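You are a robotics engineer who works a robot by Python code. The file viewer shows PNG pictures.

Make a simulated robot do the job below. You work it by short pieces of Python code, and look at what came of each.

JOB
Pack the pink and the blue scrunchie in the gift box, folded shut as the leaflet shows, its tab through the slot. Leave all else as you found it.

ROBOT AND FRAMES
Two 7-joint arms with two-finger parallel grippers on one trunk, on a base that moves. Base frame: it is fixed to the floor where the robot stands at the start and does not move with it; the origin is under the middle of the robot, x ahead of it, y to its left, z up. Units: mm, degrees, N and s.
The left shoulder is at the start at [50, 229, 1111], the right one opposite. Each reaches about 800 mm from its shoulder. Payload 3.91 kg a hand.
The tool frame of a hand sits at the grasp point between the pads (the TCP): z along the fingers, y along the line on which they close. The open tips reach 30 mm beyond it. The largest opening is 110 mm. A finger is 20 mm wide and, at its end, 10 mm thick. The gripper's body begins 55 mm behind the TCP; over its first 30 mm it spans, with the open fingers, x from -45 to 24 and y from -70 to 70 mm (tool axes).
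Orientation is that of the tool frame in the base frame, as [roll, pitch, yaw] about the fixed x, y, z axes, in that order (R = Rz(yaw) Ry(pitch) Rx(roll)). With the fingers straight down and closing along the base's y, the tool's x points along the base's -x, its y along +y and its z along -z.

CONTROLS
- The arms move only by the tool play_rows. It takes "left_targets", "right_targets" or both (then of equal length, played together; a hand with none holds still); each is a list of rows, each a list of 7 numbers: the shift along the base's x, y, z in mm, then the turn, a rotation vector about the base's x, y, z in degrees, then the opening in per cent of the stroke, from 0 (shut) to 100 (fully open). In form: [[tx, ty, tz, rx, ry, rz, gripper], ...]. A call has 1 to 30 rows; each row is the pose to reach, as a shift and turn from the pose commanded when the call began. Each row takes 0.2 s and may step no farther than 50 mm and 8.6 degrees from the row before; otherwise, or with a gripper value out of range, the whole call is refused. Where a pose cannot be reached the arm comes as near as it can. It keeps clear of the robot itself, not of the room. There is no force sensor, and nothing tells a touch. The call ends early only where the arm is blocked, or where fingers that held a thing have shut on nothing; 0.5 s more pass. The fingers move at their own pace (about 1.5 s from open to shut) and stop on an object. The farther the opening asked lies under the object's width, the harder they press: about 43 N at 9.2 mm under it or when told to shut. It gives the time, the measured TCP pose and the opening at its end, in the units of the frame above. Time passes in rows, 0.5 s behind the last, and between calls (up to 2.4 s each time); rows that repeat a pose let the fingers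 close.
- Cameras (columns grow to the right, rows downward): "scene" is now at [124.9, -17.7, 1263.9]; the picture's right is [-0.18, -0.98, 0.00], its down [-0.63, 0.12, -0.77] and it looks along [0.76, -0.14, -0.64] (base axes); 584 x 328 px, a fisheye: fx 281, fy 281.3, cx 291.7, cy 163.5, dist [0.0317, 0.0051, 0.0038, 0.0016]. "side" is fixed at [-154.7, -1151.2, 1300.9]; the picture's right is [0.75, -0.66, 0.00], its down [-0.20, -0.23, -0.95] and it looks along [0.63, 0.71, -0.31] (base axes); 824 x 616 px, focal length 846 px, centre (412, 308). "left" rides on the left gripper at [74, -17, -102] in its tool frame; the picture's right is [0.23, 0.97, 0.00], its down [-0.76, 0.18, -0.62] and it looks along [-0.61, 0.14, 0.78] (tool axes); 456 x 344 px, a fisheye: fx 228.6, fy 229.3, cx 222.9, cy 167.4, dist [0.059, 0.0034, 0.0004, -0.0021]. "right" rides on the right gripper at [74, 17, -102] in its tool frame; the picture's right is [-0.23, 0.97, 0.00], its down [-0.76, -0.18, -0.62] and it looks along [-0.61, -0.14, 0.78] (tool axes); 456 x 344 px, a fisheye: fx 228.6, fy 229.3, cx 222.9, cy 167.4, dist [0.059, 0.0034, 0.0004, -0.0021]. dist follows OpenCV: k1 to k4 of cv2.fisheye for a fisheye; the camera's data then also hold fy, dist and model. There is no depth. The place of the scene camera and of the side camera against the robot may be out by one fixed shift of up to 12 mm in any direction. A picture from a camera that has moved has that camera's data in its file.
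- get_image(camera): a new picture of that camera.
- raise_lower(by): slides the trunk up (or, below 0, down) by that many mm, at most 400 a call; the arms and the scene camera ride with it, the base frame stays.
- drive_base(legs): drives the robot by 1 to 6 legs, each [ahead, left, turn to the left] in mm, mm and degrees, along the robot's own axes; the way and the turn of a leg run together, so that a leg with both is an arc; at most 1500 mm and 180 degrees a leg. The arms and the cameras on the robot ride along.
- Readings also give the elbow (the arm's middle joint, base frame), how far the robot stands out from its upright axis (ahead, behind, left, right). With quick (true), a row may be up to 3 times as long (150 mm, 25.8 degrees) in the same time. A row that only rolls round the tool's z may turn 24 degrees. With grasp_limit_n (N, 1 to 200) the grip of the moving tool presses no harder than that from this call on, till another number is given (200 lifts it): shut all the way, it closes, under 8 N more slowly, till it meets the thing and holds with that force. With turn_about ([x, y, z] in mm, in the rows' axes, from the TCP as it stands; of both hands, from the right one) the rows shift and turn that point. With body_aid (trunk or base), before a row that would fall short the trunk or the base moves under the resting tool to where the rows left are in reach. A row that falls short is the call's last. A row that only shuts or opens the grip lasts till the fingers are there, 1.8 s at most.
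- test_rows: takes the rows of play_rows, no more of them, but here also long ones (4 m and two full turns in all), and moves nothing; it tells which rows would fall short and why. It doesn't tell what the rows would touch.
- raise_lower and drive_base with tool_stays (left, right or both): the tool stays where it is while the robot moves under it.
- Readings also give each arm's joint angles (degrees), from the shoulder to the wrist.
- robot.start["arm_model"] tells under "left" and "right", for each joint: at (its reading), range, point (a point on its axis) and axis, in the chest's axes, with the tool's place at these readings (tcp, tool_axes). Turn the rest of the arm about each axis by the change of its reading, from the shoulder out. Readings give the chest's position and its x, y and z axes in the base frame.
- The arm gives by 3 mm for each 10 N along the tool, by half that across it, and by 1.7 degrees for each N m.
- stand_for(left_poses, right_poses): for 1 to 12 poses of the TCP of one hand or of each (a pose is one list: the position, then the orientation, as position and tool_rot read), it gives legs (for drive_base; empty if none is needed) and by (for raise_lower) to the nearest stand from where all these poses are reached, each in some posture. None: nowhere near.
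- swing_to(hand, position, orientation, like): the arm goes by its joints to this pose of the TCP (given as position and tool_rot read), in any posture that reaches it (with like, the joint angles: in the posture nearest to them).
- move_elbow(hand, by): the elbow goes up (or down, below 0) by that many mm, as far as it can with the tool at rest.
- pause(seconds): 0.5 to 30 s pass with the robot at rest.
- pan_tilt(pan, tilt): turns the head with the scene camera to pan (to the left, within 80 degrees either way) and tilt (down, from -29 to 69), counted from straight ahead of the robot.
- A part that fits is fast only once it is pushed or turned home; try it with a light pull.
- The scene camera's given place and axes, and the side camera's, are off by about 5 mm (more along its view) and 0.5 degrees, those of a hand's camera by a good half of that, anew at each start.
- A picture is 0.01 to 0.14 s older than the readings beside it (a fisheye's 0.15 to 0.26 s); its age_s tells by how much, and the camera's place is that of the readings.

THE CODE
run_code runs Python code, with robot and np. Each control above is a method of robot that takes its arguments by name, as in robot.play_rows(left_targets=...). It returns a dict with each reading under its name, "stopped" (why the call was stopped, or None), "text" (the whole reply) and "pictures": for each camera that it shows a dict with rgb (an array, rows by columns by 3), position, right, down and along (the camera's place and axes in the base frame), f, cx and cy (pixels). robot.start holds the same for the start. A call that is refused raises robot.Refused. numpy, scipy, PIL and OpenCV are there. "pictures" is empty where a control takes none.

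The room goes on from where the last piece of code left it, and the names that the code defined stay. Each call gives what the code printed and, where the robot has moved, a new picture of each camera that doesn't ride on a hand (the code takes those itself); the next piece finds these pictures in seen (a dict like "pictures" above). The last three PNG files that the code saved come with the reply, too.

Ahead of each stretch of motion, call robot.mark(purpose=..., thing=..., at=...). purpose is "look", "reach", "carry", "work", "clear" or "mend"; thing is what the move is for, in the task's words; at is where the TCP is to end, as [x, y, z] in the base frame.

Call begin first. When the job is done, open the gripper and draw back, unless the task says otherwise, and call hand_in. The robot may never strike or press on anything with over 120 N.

Request:
begin()

```text
The code runs in /workdir/runs/start0.
clock: 0.0
left_position: [469.5, 98.8, 1046.1]
left_tool_rot: [-179.9, 0.0, 179.9]
left_width: 110.0
left_joint angles: [107.0, 27.9, -90.4, 90.5, -74.8, 97.3, -116.4]
left_elbow: [320.8, 354.3, 1194.4]
right_position: [352.5, -222.8, 1072.1]
right_tool_rot: [-179.9, 0.0, 180.0]
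right_width: 110.2
right_joint angles: [-25.5, 132.3, 44.2, 120.5, -52.3, 80.0, -127.7]
right_elbow: [154.9, -447.4, 1302.7]
trunk travel left (down, up): [-331.0, 172.0]
robot x, y, heading: [-0.8, 0.0, 0.0]
stands out: [516.0, 295.0, 416.0, 521.0]
chest position: [-0.0, 0.1, 1110.7]
chest axes: [[1.0, 0.0, 0.0], [0.0, 1.0, 0.0], [0.0, 0.0, 1.0]]
head pan, tilt: [-10.5, 39.7]
at 0 s; pictures: scene, side
```

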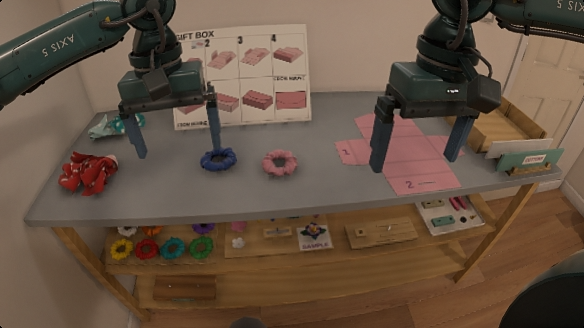

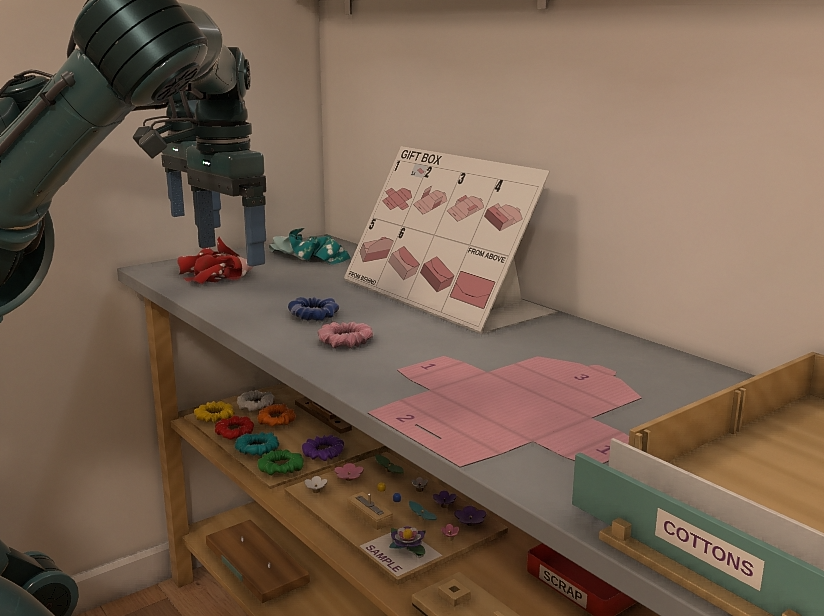

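```python
import cv2, os
from PIL import Image
print(robot.start.keys())
print(robot.start['arm_model'])
def save(name, rgb, s=1, box=None):
    im=Image.fromarray(np.asarray(rgb).astype(np.uint8))
    if box: im=im.crop(box)
    if s!=1: im=im.resize((int(im.width*s),int(im.height*s)),Image.LANCZOS)
    im.save(name)
P={}
for c in ['scene','side','left','right']:
    r=robot.get_image(camera=c)
    P[c]=r['pictures'][c]
    print(c,{k:v for k,v in P[c].items() if k!='rgb'})
P0=dict(P)
save('a.png',P['side']['rgb'],5,(335,135,565,345))
save('b.png',P['left']['rgb'],2.5)
save('c.png',P['right']['rgb'],2.5)
```

```text
dict_keys(['stopped', 'text', 'clock', 'left_position', 'left_tool_rot', 'left_width', 'left_joint angles', 'left_elbow', 'right_position', 'right_tool_rot', 'right_width', 'right_joint angles', 'right_elbow', 'trunk travel left (down, up)', 'robot x, y, heading', 'stands out', 'chest position', 'chest axes', 'head pan, tilt', 'pictures', 'arm_model'])
{'left': {'at': [107.0, 27.87, -90.43, 90.54, -74.83, 97.29, -116.37], 'range': [[-66.0, 170.0], [-23.0, 147.0], [-147.0, 147.0], [2.0, 144.0], [-164.0, 164.0], [-115.0, 115.0], [-172.0, 172.0]], 'point': [[50.0, 164.6, 0.0], [50.0, 229.0, 0.0], [128.6, 272.5, 24.0], [321.1, 356.2, 82.7], [380.4, 280.1, 100.1], [470.4, 98.9, 126.0], [470.4, 98.9, 71.0]], 'axis': [[0.0, -1.0, 0.0], [-0.2924, 0.0, 0.9563], [-0.8454, -0.4674, -0.2585], [0.289, 0.0067, -0.9573], [-0.4412, 0.8884, -0.127], [0.8956, 0.4448, 0.0001], [-0.0001, 0.0001, 1.0]], 'slides': [False, False, False, False, False, False, False], 'tcp': [470.4, 98.9, -64.0], 'tool_axes': [[-1.0, -0.0007, -0.0001], [-0.0007, 1.0, -0.0001], [0.0001, -0.0001, -1.0]]}, 'right': {'at': [-25.49, 132.32, 44.16, 120.46, -52.26, 80.01, -127.7], 'range': [[-66.0, 170.0],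 [-23.0, 147.0], [-147.0, 147.0], [2.0, 144.0], [-164.0, 164.0], [-115.0, 115.0], [-172.0, 172.0]], 'point': [[50.0, -164.6, 0.0], [50.0, -229.0, 0.0], [76.9, -297.8, 56.5], [157.2, -448.8, 191.5], [228.8, -382.0, 186.9], [351.7, -223.1, 151.6], [351.8, -223.1, 96.6]], 'axis': [[0.0, -1.0, 0.0], [-0.9027, 0.0, 0.4303], [0.2897, -0.7394, 0.6077], [-0.4005, 0.483, 0.7786], [0.6024, 0.7791, -0.1734], [-0.7911, 0.6117, -0.0002], [0.0002, -0.0001, -1.0]], 'slides': [False, False, False, False, False, False, False], 'tcp': [351.8, -223.1, -38.4], 'tool_axes': [[-1.0, 0.0001, -0.0002], [0.0001, 1.0, -0.0001], [0.0002, -0.0001, -1.0]]}}
scene {'position': array([ 124.9,  -17.7, 1263.9]), 'right': array([-0.1824, -0.9832,  0.    ]), 'down': array([-0.6276,  0.1164, -0.7698]), 'along': array([ 0.7568, -0.1404, -0.6383]), 'f': 281.0, 'cx': 291.7, 'cy': 163.5, 'fy': 281.3, 'dist': array([0.0317, 0.0051, 0.0038, 0.0016]), 'model': 'fisheye', 'age_s': 0.197}
side {'position': array([ -154.7, -1151.2,  1300.9]), 'right': array([ 0.7512, -0.6601,  0.    ]), 'down': array([-0.2042, -0.2323, -0.951 ]), 'along': array([ 0.6278,  0.7143, -0.3093]), 'f': 846.2, 'cx': 412.0, 'cy': 308.0, 'age_s': 0.073}
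left {'position': array([ 397.1,   81.2, 1149.9]), 'right': array([-0.2284,  0.9736, -0.0012]), 'down': array([0.7613, 0.1794, 0.6231]), 'along': array([ 0.6068,  0.1414, -0.7822]), 'f': 228.6, 'cx': 222.9, 'cy': 167.4, 'fy': 229.3, 'dist': array([ 0.059 ,  0.0034,  0.0004, -0.0021]), 'model': 'fisheye', 'age_s': 0.238}
right {'position': array([ 277.6, -205.5, 1174.2]), 'right': array([ 0.2261,  0.9741, -0.0019]), 'down': array([ 0.7612, -0.1755,  0.6244]), 'along': array([ 0.6078, -0.1427, -0.7811]), 'f': 228.6, 'cx': 222.9, 'cy': 167.4, 'fy': 229.3, 'dist': array([ 0.059 ,  0.0034,  0.0004, -0.0021]), 'model': 'fisheye', 'age_s': 0.168}
at 0 s; pictures: a.png, b.png, c.png
```

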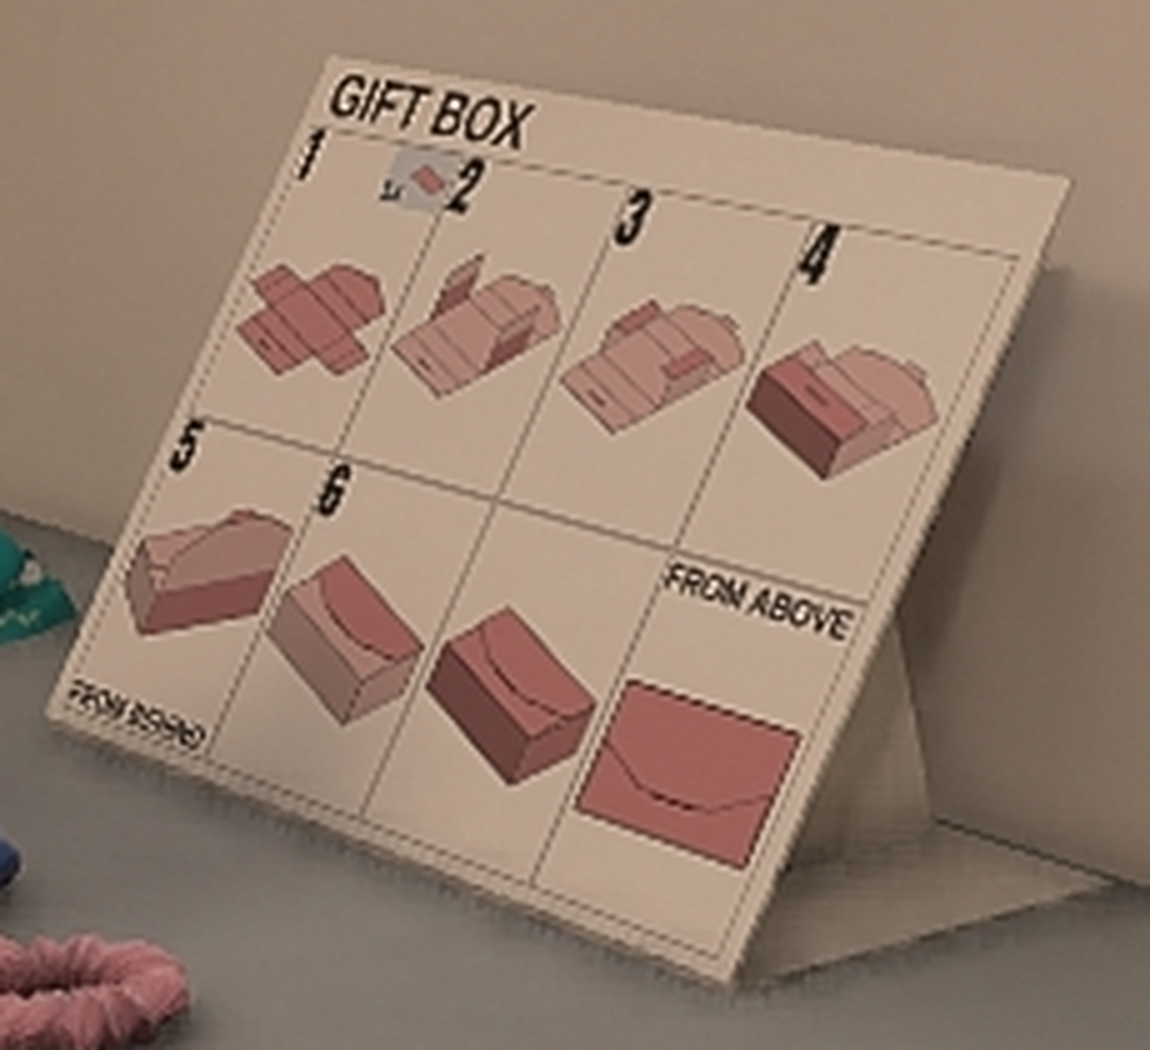

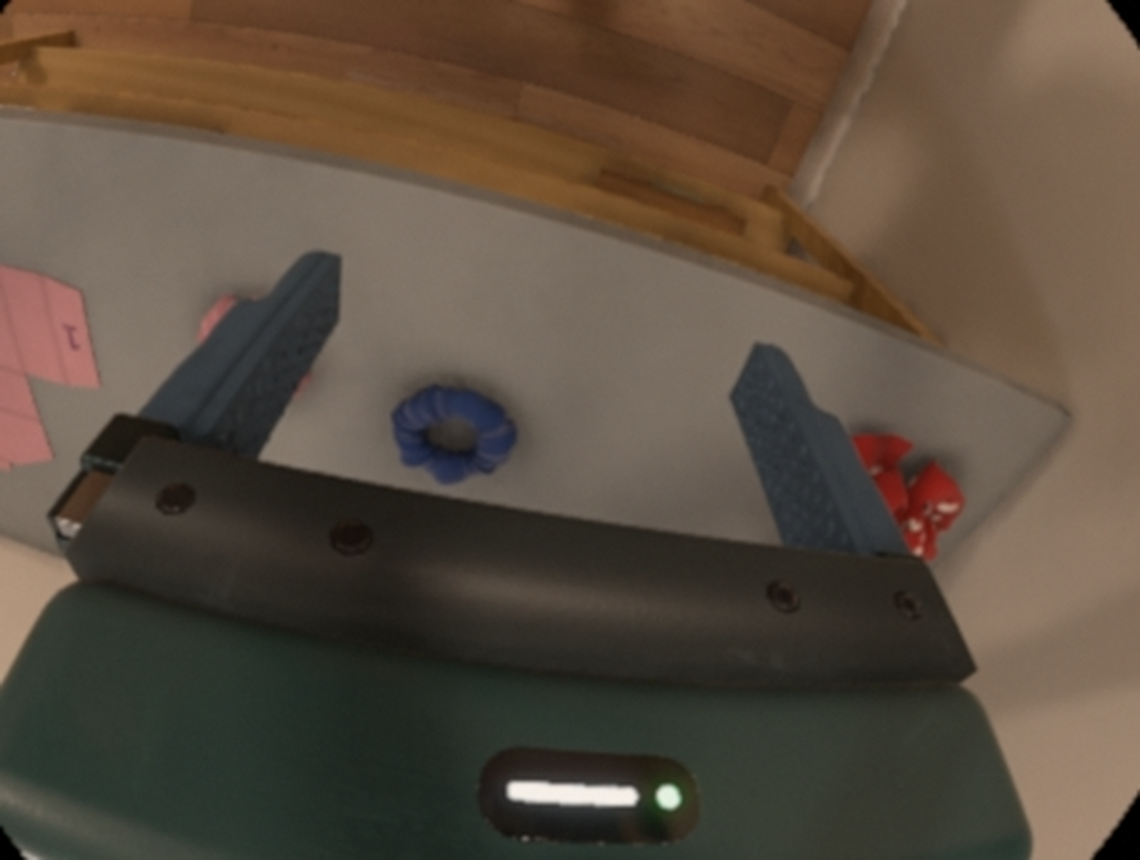

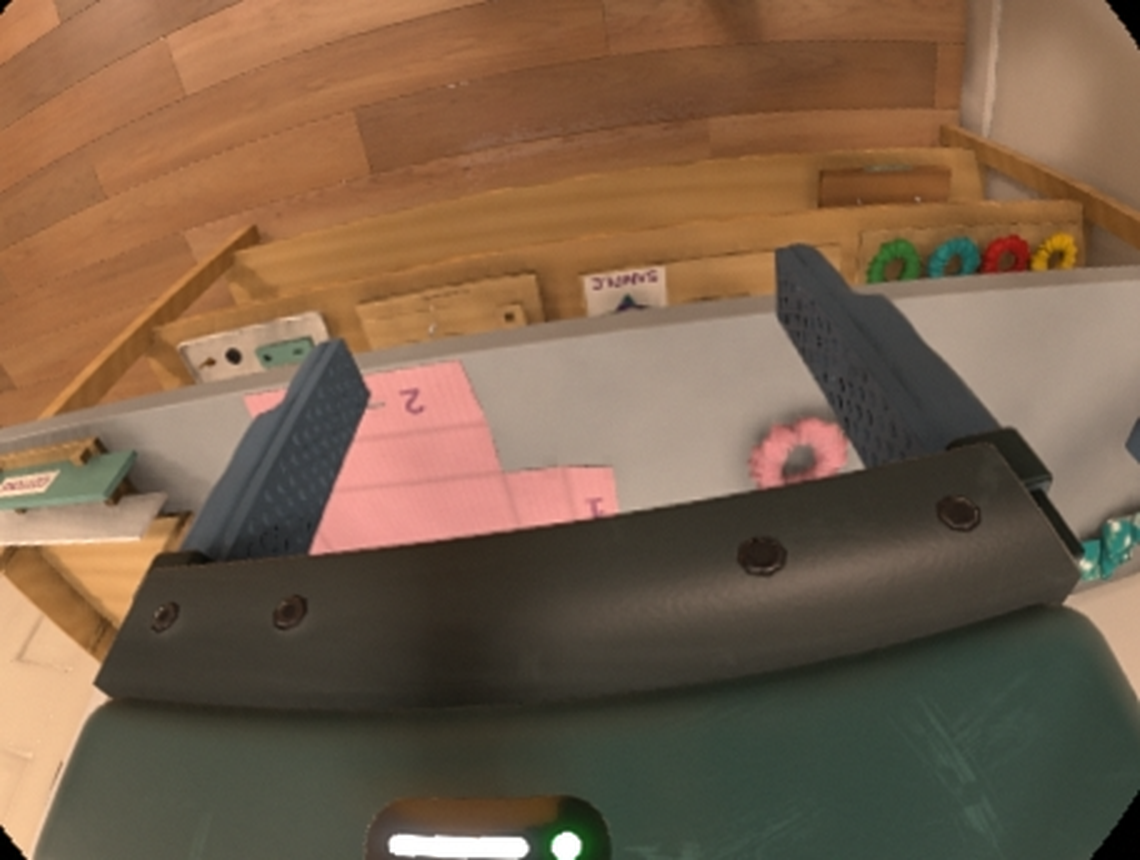

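```python
def avg(c,n=6):
    ps=[robot.get_image(camera=c)['pictures'][c] for i in range(n)]
    p=dict(ps[-1]); p['rgb']=np.mean([q['rgb'].astype(float) for q in ps],0)
    return p
P['side']=avg('side'); P['scene']=avg('scene'); P0=dict(P)
save('a.png',P['side']['rgb'],5,(355,340,655,480))
save('b.png',P['scene']['rgb'],8,(325,100,485,210))
save('c.png',P['scene']['rgb'],7,(165,15,325,185))
```

```text
at 0 s; pictures: a.png, b.png, c.png
```

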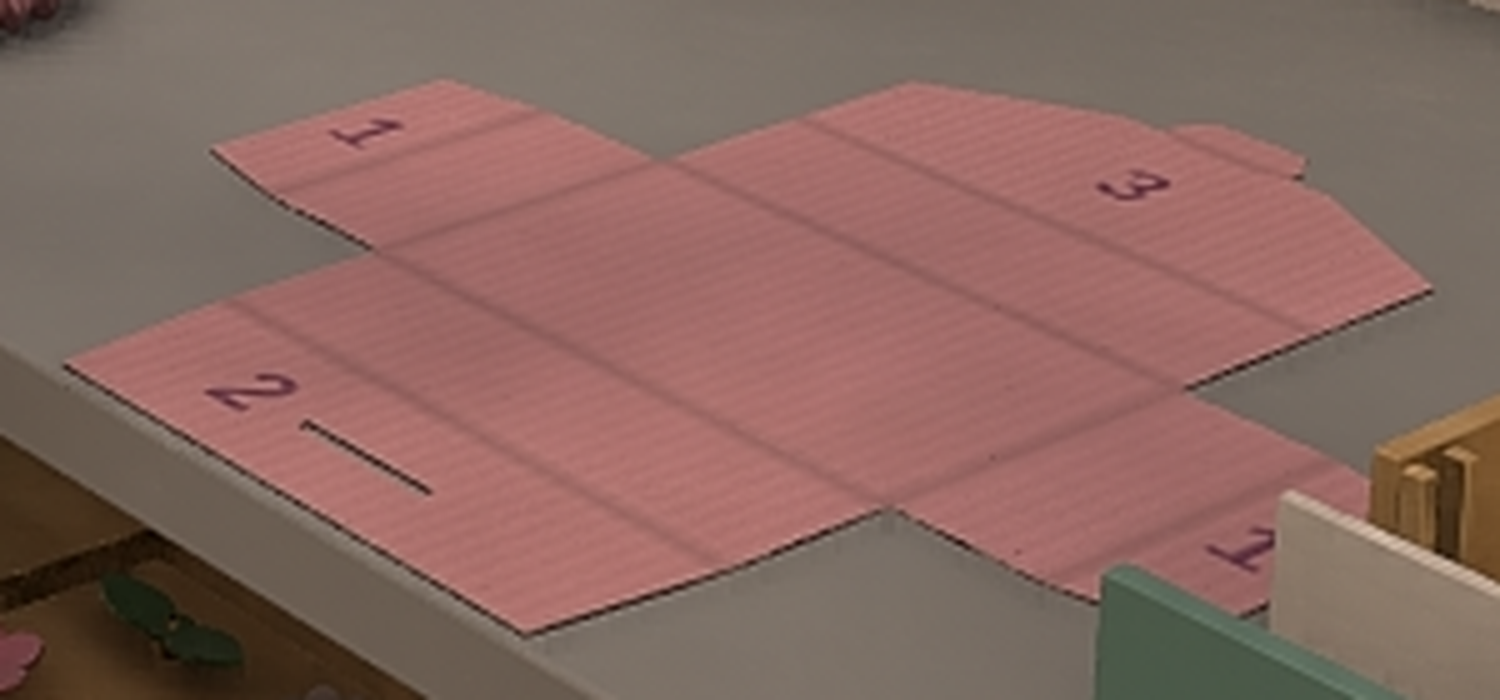

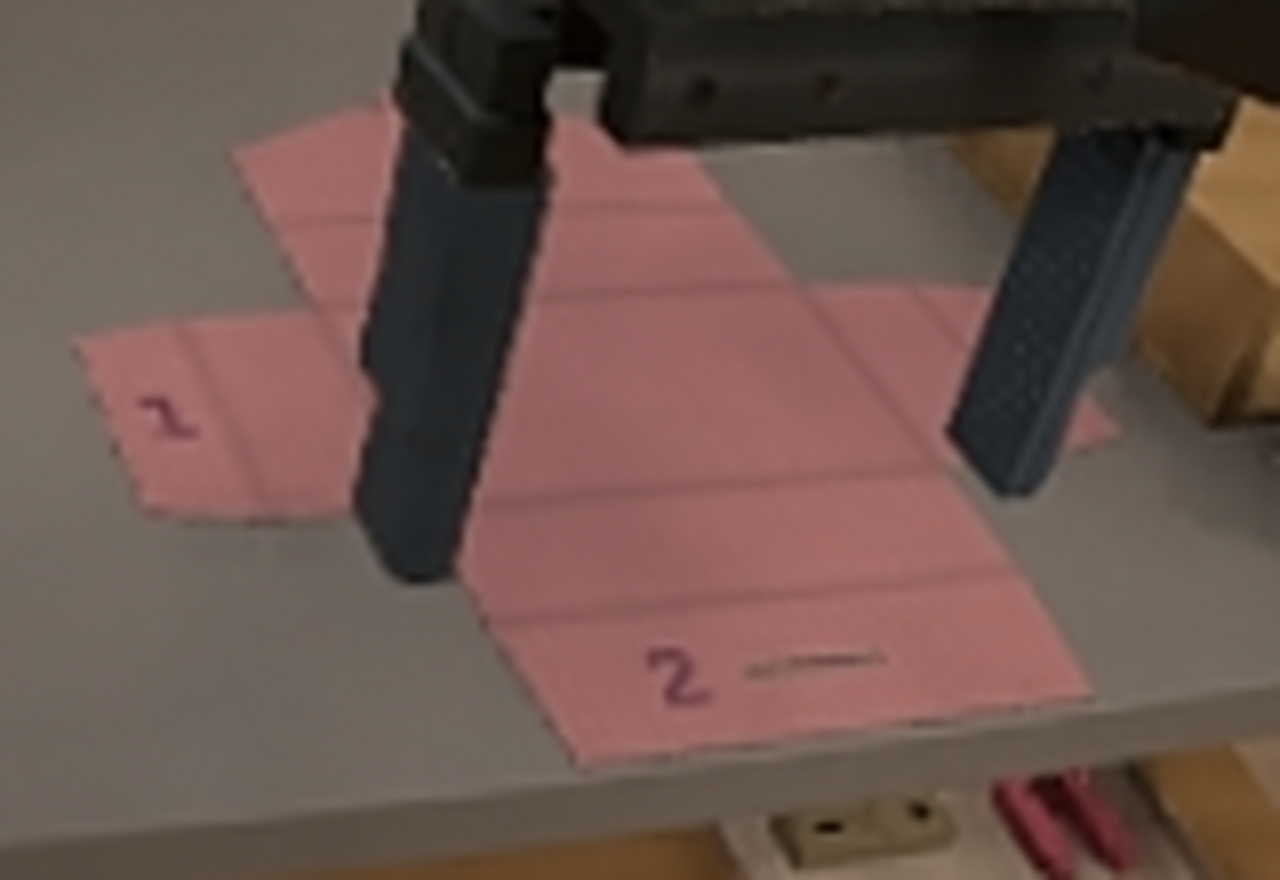

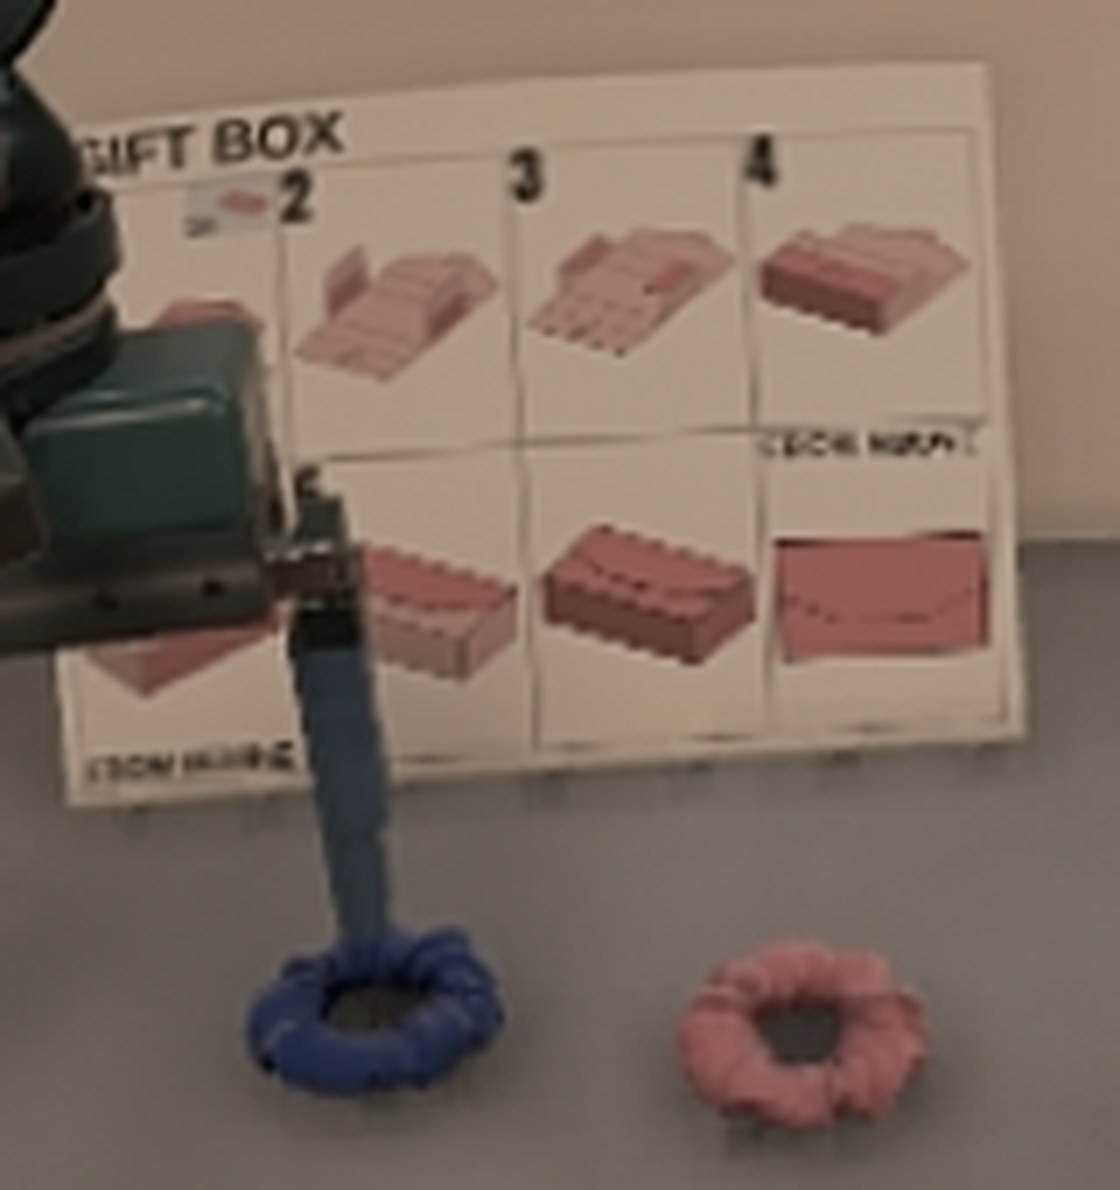

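```python
from scipy.spatial.transform import Rotation as Rot
from scipy.optimize import least_squares
np.set_printoptions(precision=1,suppress=True,linewidth=160)
def axes(p):
    A=np.array([p['right'],p['down'],p['along']],float).T
    u,s,vt=np.linalg.svd(A); return u@vt
def ray(p,u,v):
    x=(u-p['cx'])/p['f']; y=(v-p['cy'])/p.get('fy',p['f'])
    if p.get('model')=='fisheye':
        td=np.hypot(x,y); k=p['dist']; t=td
        for i in range(20):
            t=t-(t*(1+k[0]*t**2+k[1]*t**4+k[2]*t**6+k[3]*t**8)-td)/(1+3*k[0]*t**2+5*k[1]*t**4+7*k[2]*t**6+9*k[3]*t**8)
        d=np.array([np.sin(t)*x/max(td,1e-9),np.sin(t)*y/max(td,1e-9),np.cos(t)])
    else:
        d=np.array([x,y,1.]); d/=np.linalg.norm(d)
    return np.array(p['position'],float),axes(p)@d
def proj(p,X):
    X=np.atleast_2d(np.array(X,float))
    c=(X-p['position'])@axes(p)
    if p.get('model')=='fisheye':
        r=np.hypot(c[:,0],c[:,1]); t=np.arctan2(r,c[:,2]); k=p['dist']
        td=t*(1+k[0]*t**2+k[1]*t**4+k[2]*t**6+k[3]*t**8)
        x=c[:,0]/np.maximum(r,1e-9)*td; y=c[:,1]/np.maximum(r,1e-9)*td
    else:
        x=c[:,0]/c[:,2]; y=c[:,1]/c[:,2]
    return np.stack([p['cx']+p['f']*x,p['cy']+p.get('fy',p['f'])*y],1)
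def onz(p,u,v,z):
    o,d=ray(p,u,v); return o+d*(z-o[2])/d[2]
def tri(obs):
    A=np.zeros((3,3));b=np.zeros(3);rs=[]
    for p,u,v in obs:
        o,d=ray(p,u,v); M=np.eye(3)-np.outer(d,d); A+=M;b+=M@o; rs.append((o,M))
    X=np.linalg.solve(A,b); return X,np.array([np.linalg.norm(M@(X-o)) for o,M in rs])
def px(x,y,s,x0=0,y0=0): return (x0+x/s-0.5,y0+y/s-0.5)
S=lambda x,y:(P0['side'],*px(x,y,5,355,340))
C=lambda x,y:(P0['scene'],*px(x,y,8,325,100))
Rr=lambda x,y:(P0['right'],*px(x,y,2.5))
Ll=lambda x,y:(P0['left'],*px(x,y,2.5))
pts={'F2L':[S(63,365),C(580,768),Rr(460,361)],
'F2R':[S(527,633),C(1095,692),Rr(245,396)],
'F1L':[S(228,298),C(492,628),Rr(488,424)],
'F1R':[S(725,567),C(1018,570)],
'B_nL':[S(378,249),Rr(502,472)],
'B_nR':[S(888,507),C(945,464)],
'B_fL':[S(667,159),C(313,311),Ll(27,373)],
'B_fR':[S(1184,388),C(800,285)],
'L2n':[S(211,150),C(146,513),Rr(613,466),Ll(82,290)],
'L2f':[S(446,79),C(73,341),Ll(100,387)],
'L1n':[S(272,196),C(268,519),Rr(560,466)],
'L1f':[S(548,110),C(178,320)],
'K2L':[S(908,82),C(232,152),Ll(52,459)],
'K1L':[S(798,119),C(272,224)],
'K1R':[S(1315,334),C(735,207)],
}
for k,o in pts.items(): print(k,*tri(o))
print('pink',tri([(P0['side'],345,332),(P0['scene'],279.3,162)]))
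print('blue',tri([(P0['side'],313,307),(P0['scene'],218,159),Ll(453,433)]))
```

```text
F2L [ 489.2 -329.5  816.8] [3.4 7.3 4.2]
F2R [ 477.1 -519.9  818.2] [3.1 9.  6.6]
F1L [ 549.7 -327.3  817.9] [3.4 6.  2.7]
F1R [ 540.3 -526.1  817.2] [4.7 4.7]
B_nL [ 600.5 -331.5  816.7] [0.5 0.5]
B_nR [ 594.6 -531.3  817.9] [5.4 5.4]
B_fL [ 714.4 -336.8  819.4] [4.3 6.7 3.5]
B_fR [ 705.7 -537.6  817.9] [4.8 4.8]
L2n [ 616.4 -238.9  819.3] [4.8 7.9 3.3 3.2]
L2f [ 709.6 -245.6  820.6] [5.1 6.7 3.1]
L1n [ 609.4 -278.7  817.2] [4.3 7.8 4.2]
L1f [ 719.2 -283.7  818.7] [5.4 5.4]
K2L [ 818.1 -344.2  822.3] [6.9 6.9 2.7]
K1L [ 772.1 -340.1  819.1] [5.8 5.8]
K1R [ 760.3 -540.2  818.2] [5. 5.]
pink (array([639.7, -82.9, 832.1]), array([5.3, 5.3]))
blue (array([677.8,  65.7, 831. ]), array([4.5, 7.1, 2.7]))
at 0 s; pictures: none, as the robot has not moved
```

```python
def Rm(rpy): return Rot.from_euler('xyz',rpy,degrees=True).as_matrix()
st=robot.start
def tool(r,h): return np.array(r[h+'_position'],float),Rm(r[h+'_tool_rot']),r[h+'_width']
def finger_lines(r,h):
    p,R,w=tool(r,h); L=[]
    for s in (-1,1):
        q=np.array([[-10,s*w/2,30],[10,s*w/2,30],[10,s*(w/2+10),30],[-10,s*(w/2+10),30],[-10,s*w/2,30],[-10,s*w/2,-30],[10,s*w/2,-30],[10,s*w/2,30]])
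        L.append(p+q@R.T)
    return L
def view(p,s=1,box=None,lines=(),col=(0,255,0),gain=1.0,dots=()):
    im=Image.fromarray(np.clip(np.asarray(p['rgb'],float)*gain,0,255).astype(np.uint8))
    if box is None: box=(0,0,im.width,im.height)
    im=im.crop(box); im=np.array(im.resize((int(im.width*s),int(im.height*s)),Image.BICUBIC))
    for l in lines:
        l=np.array(l,float); q=np.concatenate([np.linspace(l[i],l[i+1],12) for i in range(len(l)-1)])
        uv=(proj(p,q)+0.5-np.array(box[:2]))*s-0.5
        cv2.polylines(im,[np.round(np.clip(uv,-1e4,1e4)*16).astype(np.int32)],False,col,1,cv2.LINE_AA,4)
    for d in dots:
        uv=((proj(p,d)+0.5-np.array(box[:2]))*s-0.5)[0]
        cv2.circle(im,(int(uv[0]),int(uv[1])),3,(255,255,0),1)
    return im
FL=finger_lines(st,'left')+finger_lines(st,'right')
save('a.png',view(P0['side'],7,(125,110,285,280),FL,gain=1.8))
save('b.png',view(P0['scene'],4,(100,40,510,200),FL,gain=1.6))
P0['left']=avg('left');P0['right']=avg('right')
save('c.png',np.vstack([view(P0['left'],4,(30,80,400,240),FL,gain=1.6),view(P0['right'],4,(50,80,420,240),FL,gain=1.3)]))
```

```text
at 0 s; pictures: a.png, b.png, c.png
```

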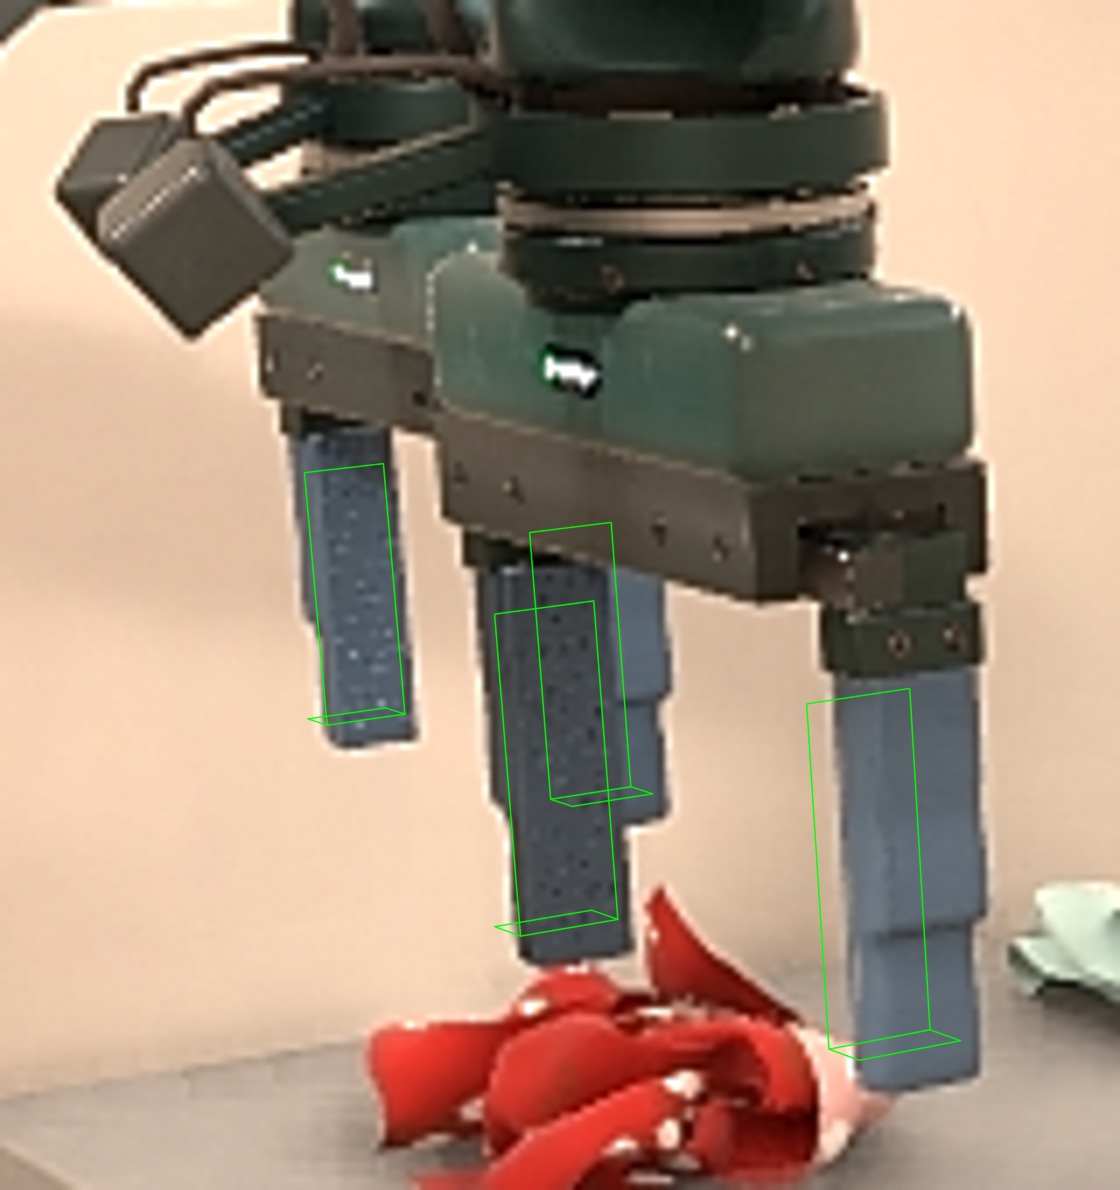

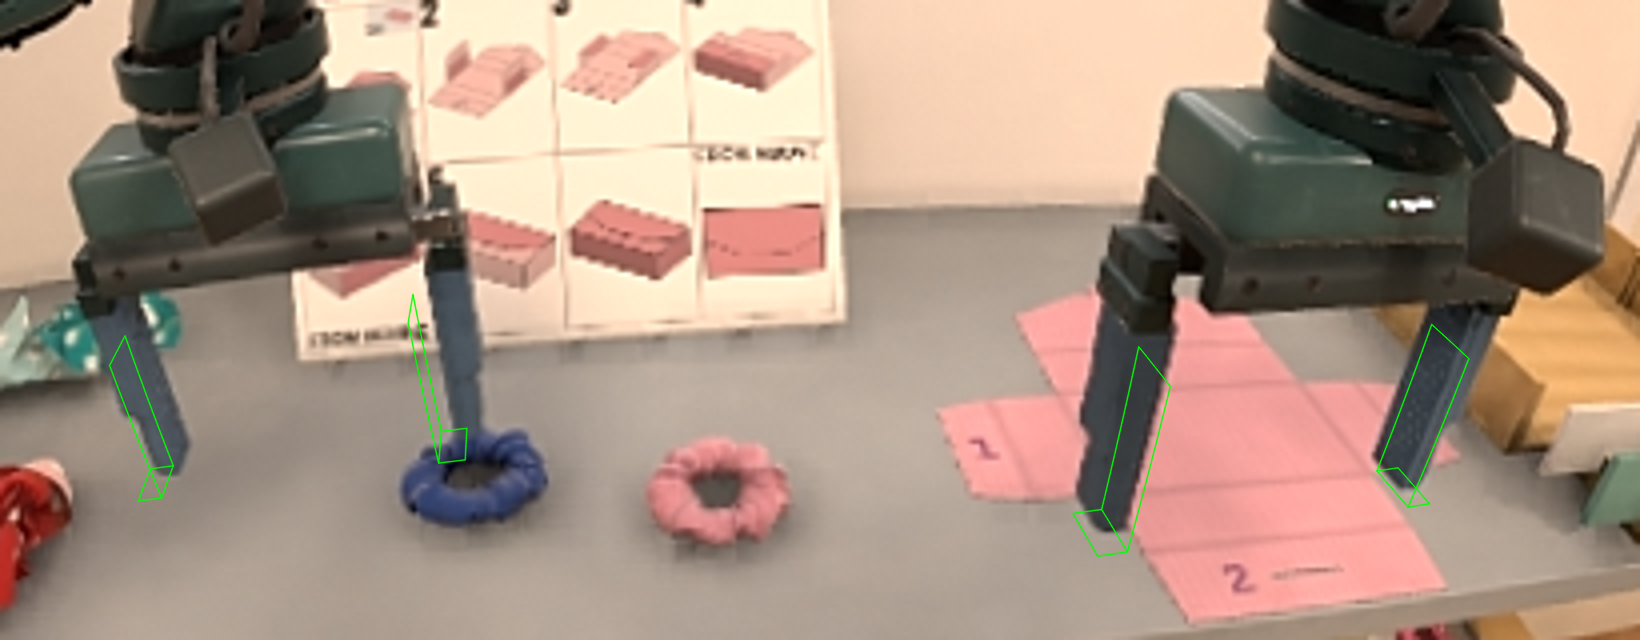

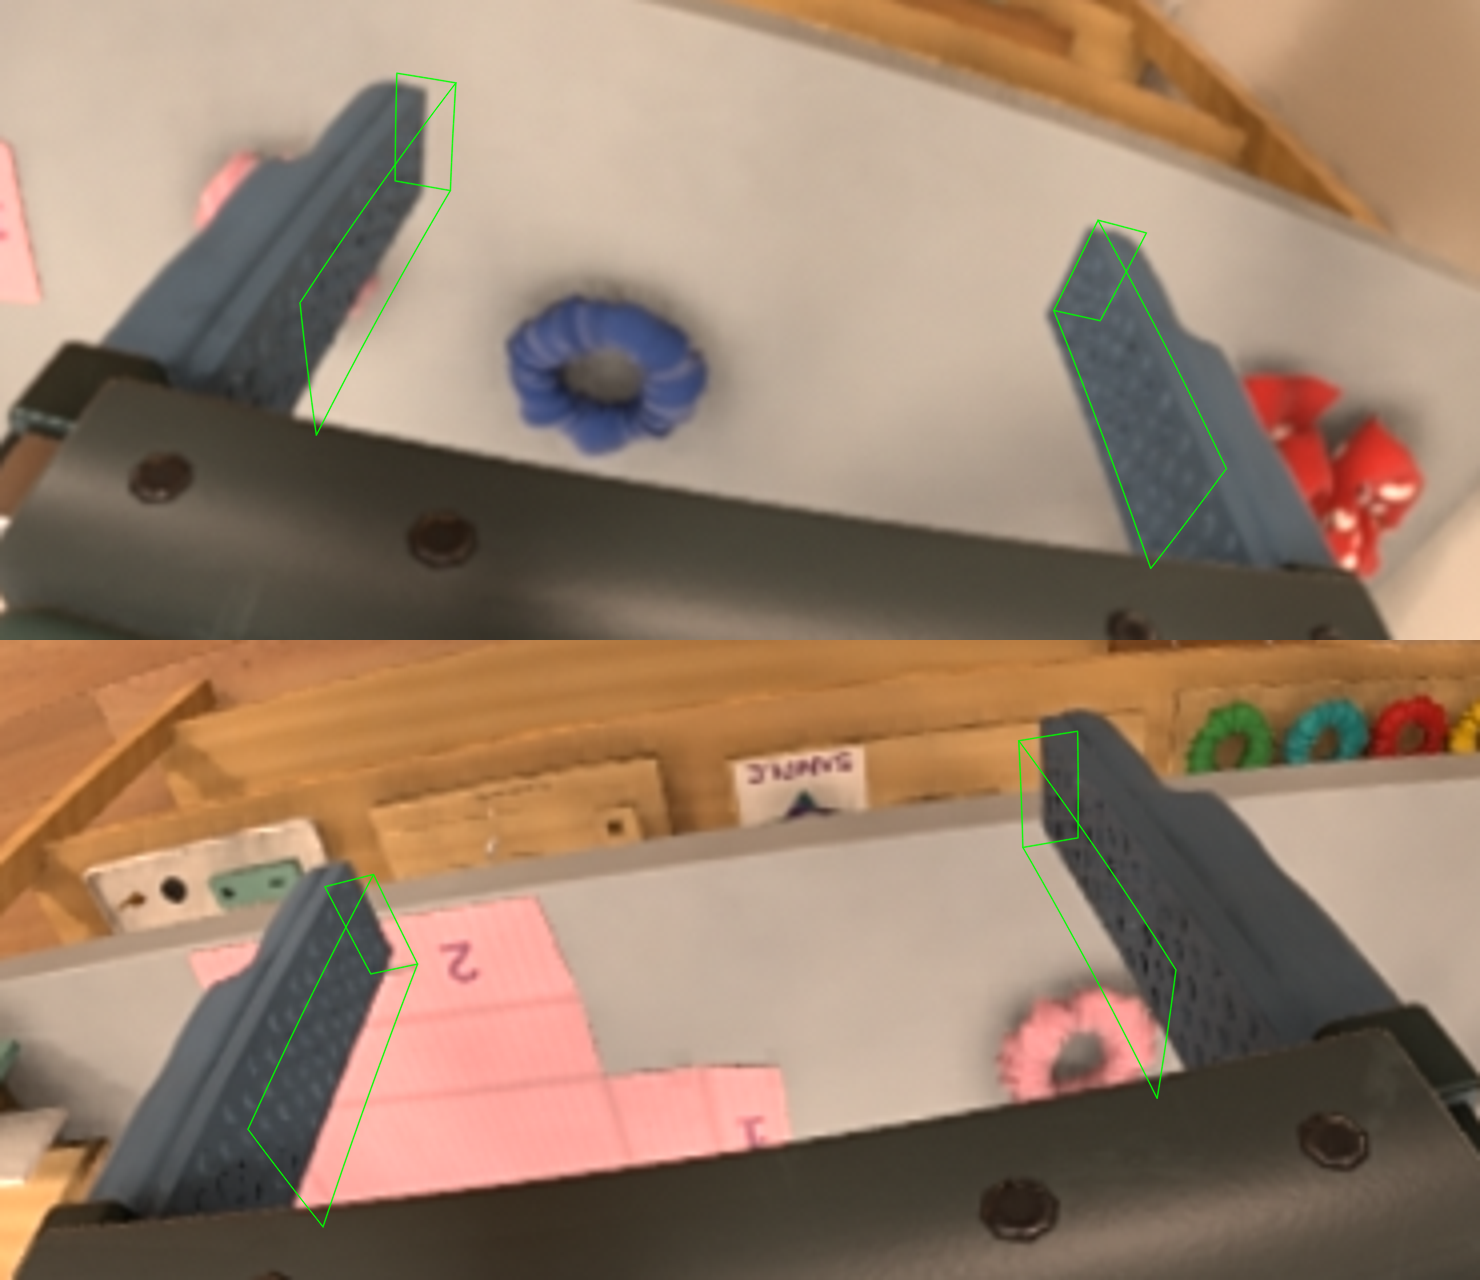

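```python
# blank model, local frame: u away from robot, v to the left
names=['a','b','h','sf','st','ff','ft','k1','k2','kw','tl','tw','tw2','sl','sw']
g0=dict(a=56,b=100,h=53,sf=40,st=8,ff=62,ft=6,k1=48,k2=80,kw=35,tl=15,tw=23,tw2=18,sl=32,sw=26)
def blankpts(g):
    a,b,h=g['a'],g['b'],g['h']; d={}
    for n,s in (('L',1),('R',-1)):
        d['B_n'+n]=(-a,s*b); d['B_f'+n]=(a,s*b)
        d['F1'+n]=(-a-h,s*b); d['F2'+n]=(-a-h-g['ff'],s*(b-g['ft']))
        d['K1'+n]=(a+h,s*b); d['K2'+n]=(a+h+g['k1'],s*b); d['K3'+n]=(a+h+g['k2'],s*g['kw'])
        d['T0'+n]=(a+h+g['k2'],s*g['tw']); d['T1'+n]=(a+h+g['k2']+g['tl'],s*g['tw2'])
        d['S'+n]=(-a-h-g['sl'],s*g['sw'])
        d[n+'1n']=(-a,s*(b+h)); d[n+'1f']=(a,s*(b+h)); d[n+'2n']=(-a+g['st'],s*(b+h+g['sf'])); d[n+'2f']=(a-g['st'],s*(b+h+g['sf']))
    return d
def corr(p,c):
    q=dict(p); A=axes(p); q['position']=p['position']+A@c[:3]; B=A@Rot.from_rotvec(np.radians(c[3:6])).as_matrix()
    q['right'],q['down'],q['along']=B.T; return q
for c in P0: P0[c]['cam']=c
OB=[]  # (picture,u,v,name) ; name = blank point or ('f',reading,hand,s,xt)
for k,o in pts.items():
    for e in o: OB.append((*e,k))
OB+=[(*S(1433,291),'K2R'),(*S(1138,117),'K3L'),(*S(1328,191),'K3R'),(*S(1168,129),'T0L'),(*S(1295,179),'T0R'),(*S(1222,125),'T1L'),(*S(1308,158),'T1R'),
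 (*S(301,423),'SL'),(*S(430,493),'SR'),(*C(745,672),'SL'),(*C(887,657),'SR'),(*C(1120,434),'R2n'),(*C(913,286),'R1f'),(*S(1338,461),'R1f'),(*S(1050,587),'R1n')]
l4=lambda x,y:(P0['left'],*px(x,y,4,30,80)); r4=lambda x,y:(P0['right'],*px(x,y-640,4,50,80))
s7=lambda x,y:(P0['side'],*px(x,y,7,125,110)); c4=lambda x,y:(P0['scene'],*px(x,y,4,100,40))
F=lambda h,s,x,r=st:('f',r,h,s,x)
OB+=[(*l4(427,90),F('left',-1,1)),(*l4(421,197),F('left',-1,-1)),(*l4(1091,225),F('left',1,1)),(*l4(1047,314),F('left',1,-1)),
(*r4(347,863),F('right',-1,1)),(*r4(393,953),F('right',-1,-1)),(*r4(1040,718),F('right',1,1)),(*r4(1043,828),F('right',1,-1)),
(*s7(338,749),F('left',1,1)),(*s7(419,738),F('left',1,-1)),(*s7(535,968),F('right',1,1)),(*s7(635,950),F('right',1,-1)),
(*c4(1373,456),F('right',-1,-1)),(*c4(1402,489),F('right',-1,1)),(*c4(1127,529),F('right',1,1)),(*c4(190,440),F('left',1,-1)),(*c4(178,473),F('left',1,1))]
cams=['scene','side','left','right']
def BA(OB,verbose=True,zprior=None):
    pics=[]
    for o in OB:
        if not any(o[0] is q for q in pics): pics.append(o[0])
    def unpack(x):
        cal={c:x[6*i:6*i+6] for i,c in enumerate(cams)}; pose=x[24:28]; fe=x[28:31]
        g={n:g0[n]+x[31+i] for i,n in enumerate(names)}; pn=x[31+len(names):].reshape(-1,6)
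        return cal,pose,fe,g,pn
    def res(x):
        cal,pose,fe,g,pn=unpack(x); bp=blankpts(g); Rz=Rm([0,0,pose[3]]); out=[]
        cp=[corr(q,cal[q['cam']]+pn[i]) for i,q in enumerate(pics)]
        for p,u,v,n in OB:
            if isinstance(n,str): X=pose[:3]+Rz@np.array([*bp[n],0])
            else:
                t,R,w=tool(n[1],n[2]); X=t+R@np.array([n[4]*(10+fe[0]),n[3]*(w/2+fe[1]),30+fe[2]])
            i=[j for j,q in enumerate(pics) if q is p][0]
            out+=list((proj(cp[i],X)[0]-[u,v])/0.5)
        for c in cams: out+=list(cal[c]/(np.array([7,7,9,.5,.5,.5]) if c in('scene','side') else np.array([2.5,2.5,4,.3,.3,.3])))
        out+=list(fe/[0.5,1.0,0.5])+list(x[31:31+len(names)]/20)+list((pn/[.6,.6,.6,.07,.07,.07]).ravel())
        if zprior: out.append((pose[2]-zprior[0])/zprior[1])
        return np.array(out)
    x0=np.zeros(31+len(names)+6*len(pics)); x0[24:28]=[653,-434,817,-2.5]
    s=least_squares(res,x0); cal,pose,fe,g,pn=unpack(s.x)
    sd=np.sqrt(np.diag(np.linalg.inv(s.jac.T@s.jac)))
    if verbose:
        with np.printoptions(precision=2):
            print(cal);print('pose',pose,sd[24:28],'fe',fe);print({k:round(v,1) for k,v in g.items()});print('rms px',0.5*np.sqrt(np.mean(s.fun[:2*len(OB)]**2)),'max',0.5*np.abs(s.fun[:2*len(OB)]).max())
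    return cal,pose,g
CAL,POSE,G=BA(OB)
cc=lambda p:corr(p,CAL[p['cam']])
def ortho(p,z,x0,x1,y0,y1,s=1.0):
    xs=np.arange(x1,x0,-1/s); ys=np.arange(y1,y0,-1/s); Y,X=np.meshgrid(ys,xs)
    uv=proj(p,np.stack([X.ravel(),Y.ravel(),np.full(X.size,z)],1)).reshape(*X.shape,2).astype(np.float32)
    return cv2.remap(np.asarray(p['rgb'],np.float32),uv[...,0],uv[...,1],cv2.INTER_CUBIC).clip(0,255).astype(np.uint8)
Z=POSE[2]
save('a.png',ortho(cc(P0['side']),Z,400,1000,-900,200,1.3))
save('b.png',ortho(cc(P0['scene']),Z,400,1000,-900,200,1.3))
save('c.png',view(P0['side'],10,(275,285,385,360),gain=1.3))
sd_,sc_=cc(P0['side']),cc(P0['scene'])
print('pink',tri([(sd_,345,332),(sc_,279.3,162),(cc(P0['right']),*px(1080,1050-640,4,50,80))]))
print('blue',tri([(sd_,313,307),(sc_,218,159),(cc(P0['left']),*px(606,372,4,30,80))]))
print('edge',onz(sd_,*px(0,342,5,355,340),Z),onz(sd_,*px(600,695,5,355,340),Z),onz(sd_,118,268,Z))
print('tray corner top',tri([(sd_,*px(1378,450,5,355,340)),(sc_,*px(1262,362,8,325,100))]),'bottom',onz(sc_,*px(1210,425,8,325,100),Z))
print('green',tri([(sd_,576,455),(sc_,503,154)]),'white',tri([(sd_,611,439),(sc_,493,141)]))
print('leg',onz(sd_,183,586,0),'wheel',onz(sd_,78,590,100),onz(sd_,78,590,200),onz(sc_,247,317,200),onz(sc_,247,317,300))
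```

```text
Traceback (most recent call last):
  File "code5", line 60, in <module>
    CAL,POSE,G=BA(OB)
               ~~^^^^
  File "code5", line 54, in BA
    s=least_squares(res,x0); cal,pose,fe,g,pn=unpack(s.x)
  File "code5", line 42, in res
    cp=[corr(q,cal[q['cam']]+pn[i]) for i,q in enumerate(pics)]
                   ~^^^^^^^
KeyError: 'cam'
at 0 s; pictures: none, as the robot has not moved
```

```python
def camof(p):
    for c in cams:
        if np.allclose(p['position'],P0[c]['position']): return P0[c]
OB=[(camof(o[0]),*o[1:]) for o in OB]
CAL,POSE,G=BA(OB)
cc=lambda p:corr(p,CAL[p['cam']])
def ortho(p,z,x0,x1,y0,y1,s=1.0):
    xs=np.arange(x1,x0,-1/s); ys=np.arange(y1,y0,-1/s); Y,X=np.meshgrid(ys,xs)
    uv=proj(p,np.stack([X.ravel(),Y.ravel(),np.full(X.size,z)],1)).reshape(*X.shape,2).astype(np.float32)
    return cv2.remap(np.asarray(p['rgb'],np.float32),uv[...,0],uv[...,1],cv2.INTER_CUBIC).clip(0,255).astype(np.uint8)
Z=POSE[2]
save('a.png',ortho(cc(P0['side']),Z,400,1000,-900,200,1.3))
save('b.png',ortho(cc(P0['scene']),Z,400,1000,-900,200,1.3))
save('c.png',view(P0['side'],10,(275,285,385,360),gain=1.3))
sd_,sc_=cc(P0['side']),cc(P0['scene'])
print('pink',tri([(sd_,345,332),(sc_,279.3,162),(cc(P0['right']),*px(1080,1050-640,4,50,80))]))
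print('blue',tri([(sd_,313,307),(sc_,218,159),(cc(P0['left']),*px(606,372,4,30,80))]))
print('edge',onz(sd_,*px(0,342,5,355,340),Z),onz(sd_,*px(600,695,5,355,340),Z),onz(sd_,118,268,Z))
print('tray corner top',tri([(sd_,*px(1378,450,5,355,340)),(sc_,*px(1262,362,8,325,100))]),'bottom',onz(sc_,*px(1210,425,8,325,100),Z))
print('green',tri([(sd_,576,455),(sc_,503,154)]),'white',tri([(sd_,611,439),(sc_,493,141)]))
print('leg',onz(sd_,183,586,0),'wheel',onz(sd_,78,590,100),onz(sd_,78,590,200),onz(sc_,247,317,200),onz(sc_,247,317,300))
```

```text
{'scene': array([ -7.19,   4.26, -10.01,  -0.51,   0.46,  -0.39]), 'side': array([-1.15, -4.62, -0.64,  0.02, -0.11,  0.14]), 'left': array([ 2.85, -1.37,  1.18, -0.16,  0.  ,  0.14]), 'right': array([ 0.47,  1.94,  7.51,  0.17,  0.1 , -0.12])}
pose [ 647.42 -432.36  820.39   -3.54] [1.56 1.63 1.33 0.11] fe [-0.16  1.34 -0.07]
{'a': np.float64(55.3), 'b': np.float64(100.8), 'h': np.float64(53.7), 'sf': np.float64(39.0), 'st': np.float64(8.7), 'ff': np.float64(60.2), 'ft': np.float64(5.8), 'k1': np.float64(51.1), 'k2': np.float64(84.6), 'kw': np.float64(36.9), 'tl': np.float64(15.6), 'tw': np.float64(24.7), 'tw2': np.float64(16.7), 'sl': np.float64(32.6), 'sw': np.float64(26.3)}
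rms px 0.40900906254024894 max 1.8644222819322067
pink (array([631.4, -79.1, 832.3]), array([2.5, 0.5, 2.9]))
blue (array([672.2,  69.6, 831.7]), array([1.3, 1.1, 0.3]))
edge [ 479.7 -305.1  820.4] [ 465.2 -548.8  820.4] [536.3 612.7 820.4]
tray corner top (array([ 582.4, -664.8,  873.2]), array([14., 14.])) bottom [ 589.1 -669.9  820.4]
green (array([ 497.3, -665.2,  886.3]), array([1.2, 1.2])) white (array([ 550. , -670.9,  890. ]), array([1.9, 1.9]))
leg [592.2 571.6   0. ] wheel [348.5 584.9 100. ] [306.7 441.  200. ] [498.4  80.9 200. ] [462.6  72.5 300. ]
at 0 s; pictures: a.png, b.png, c.png
```

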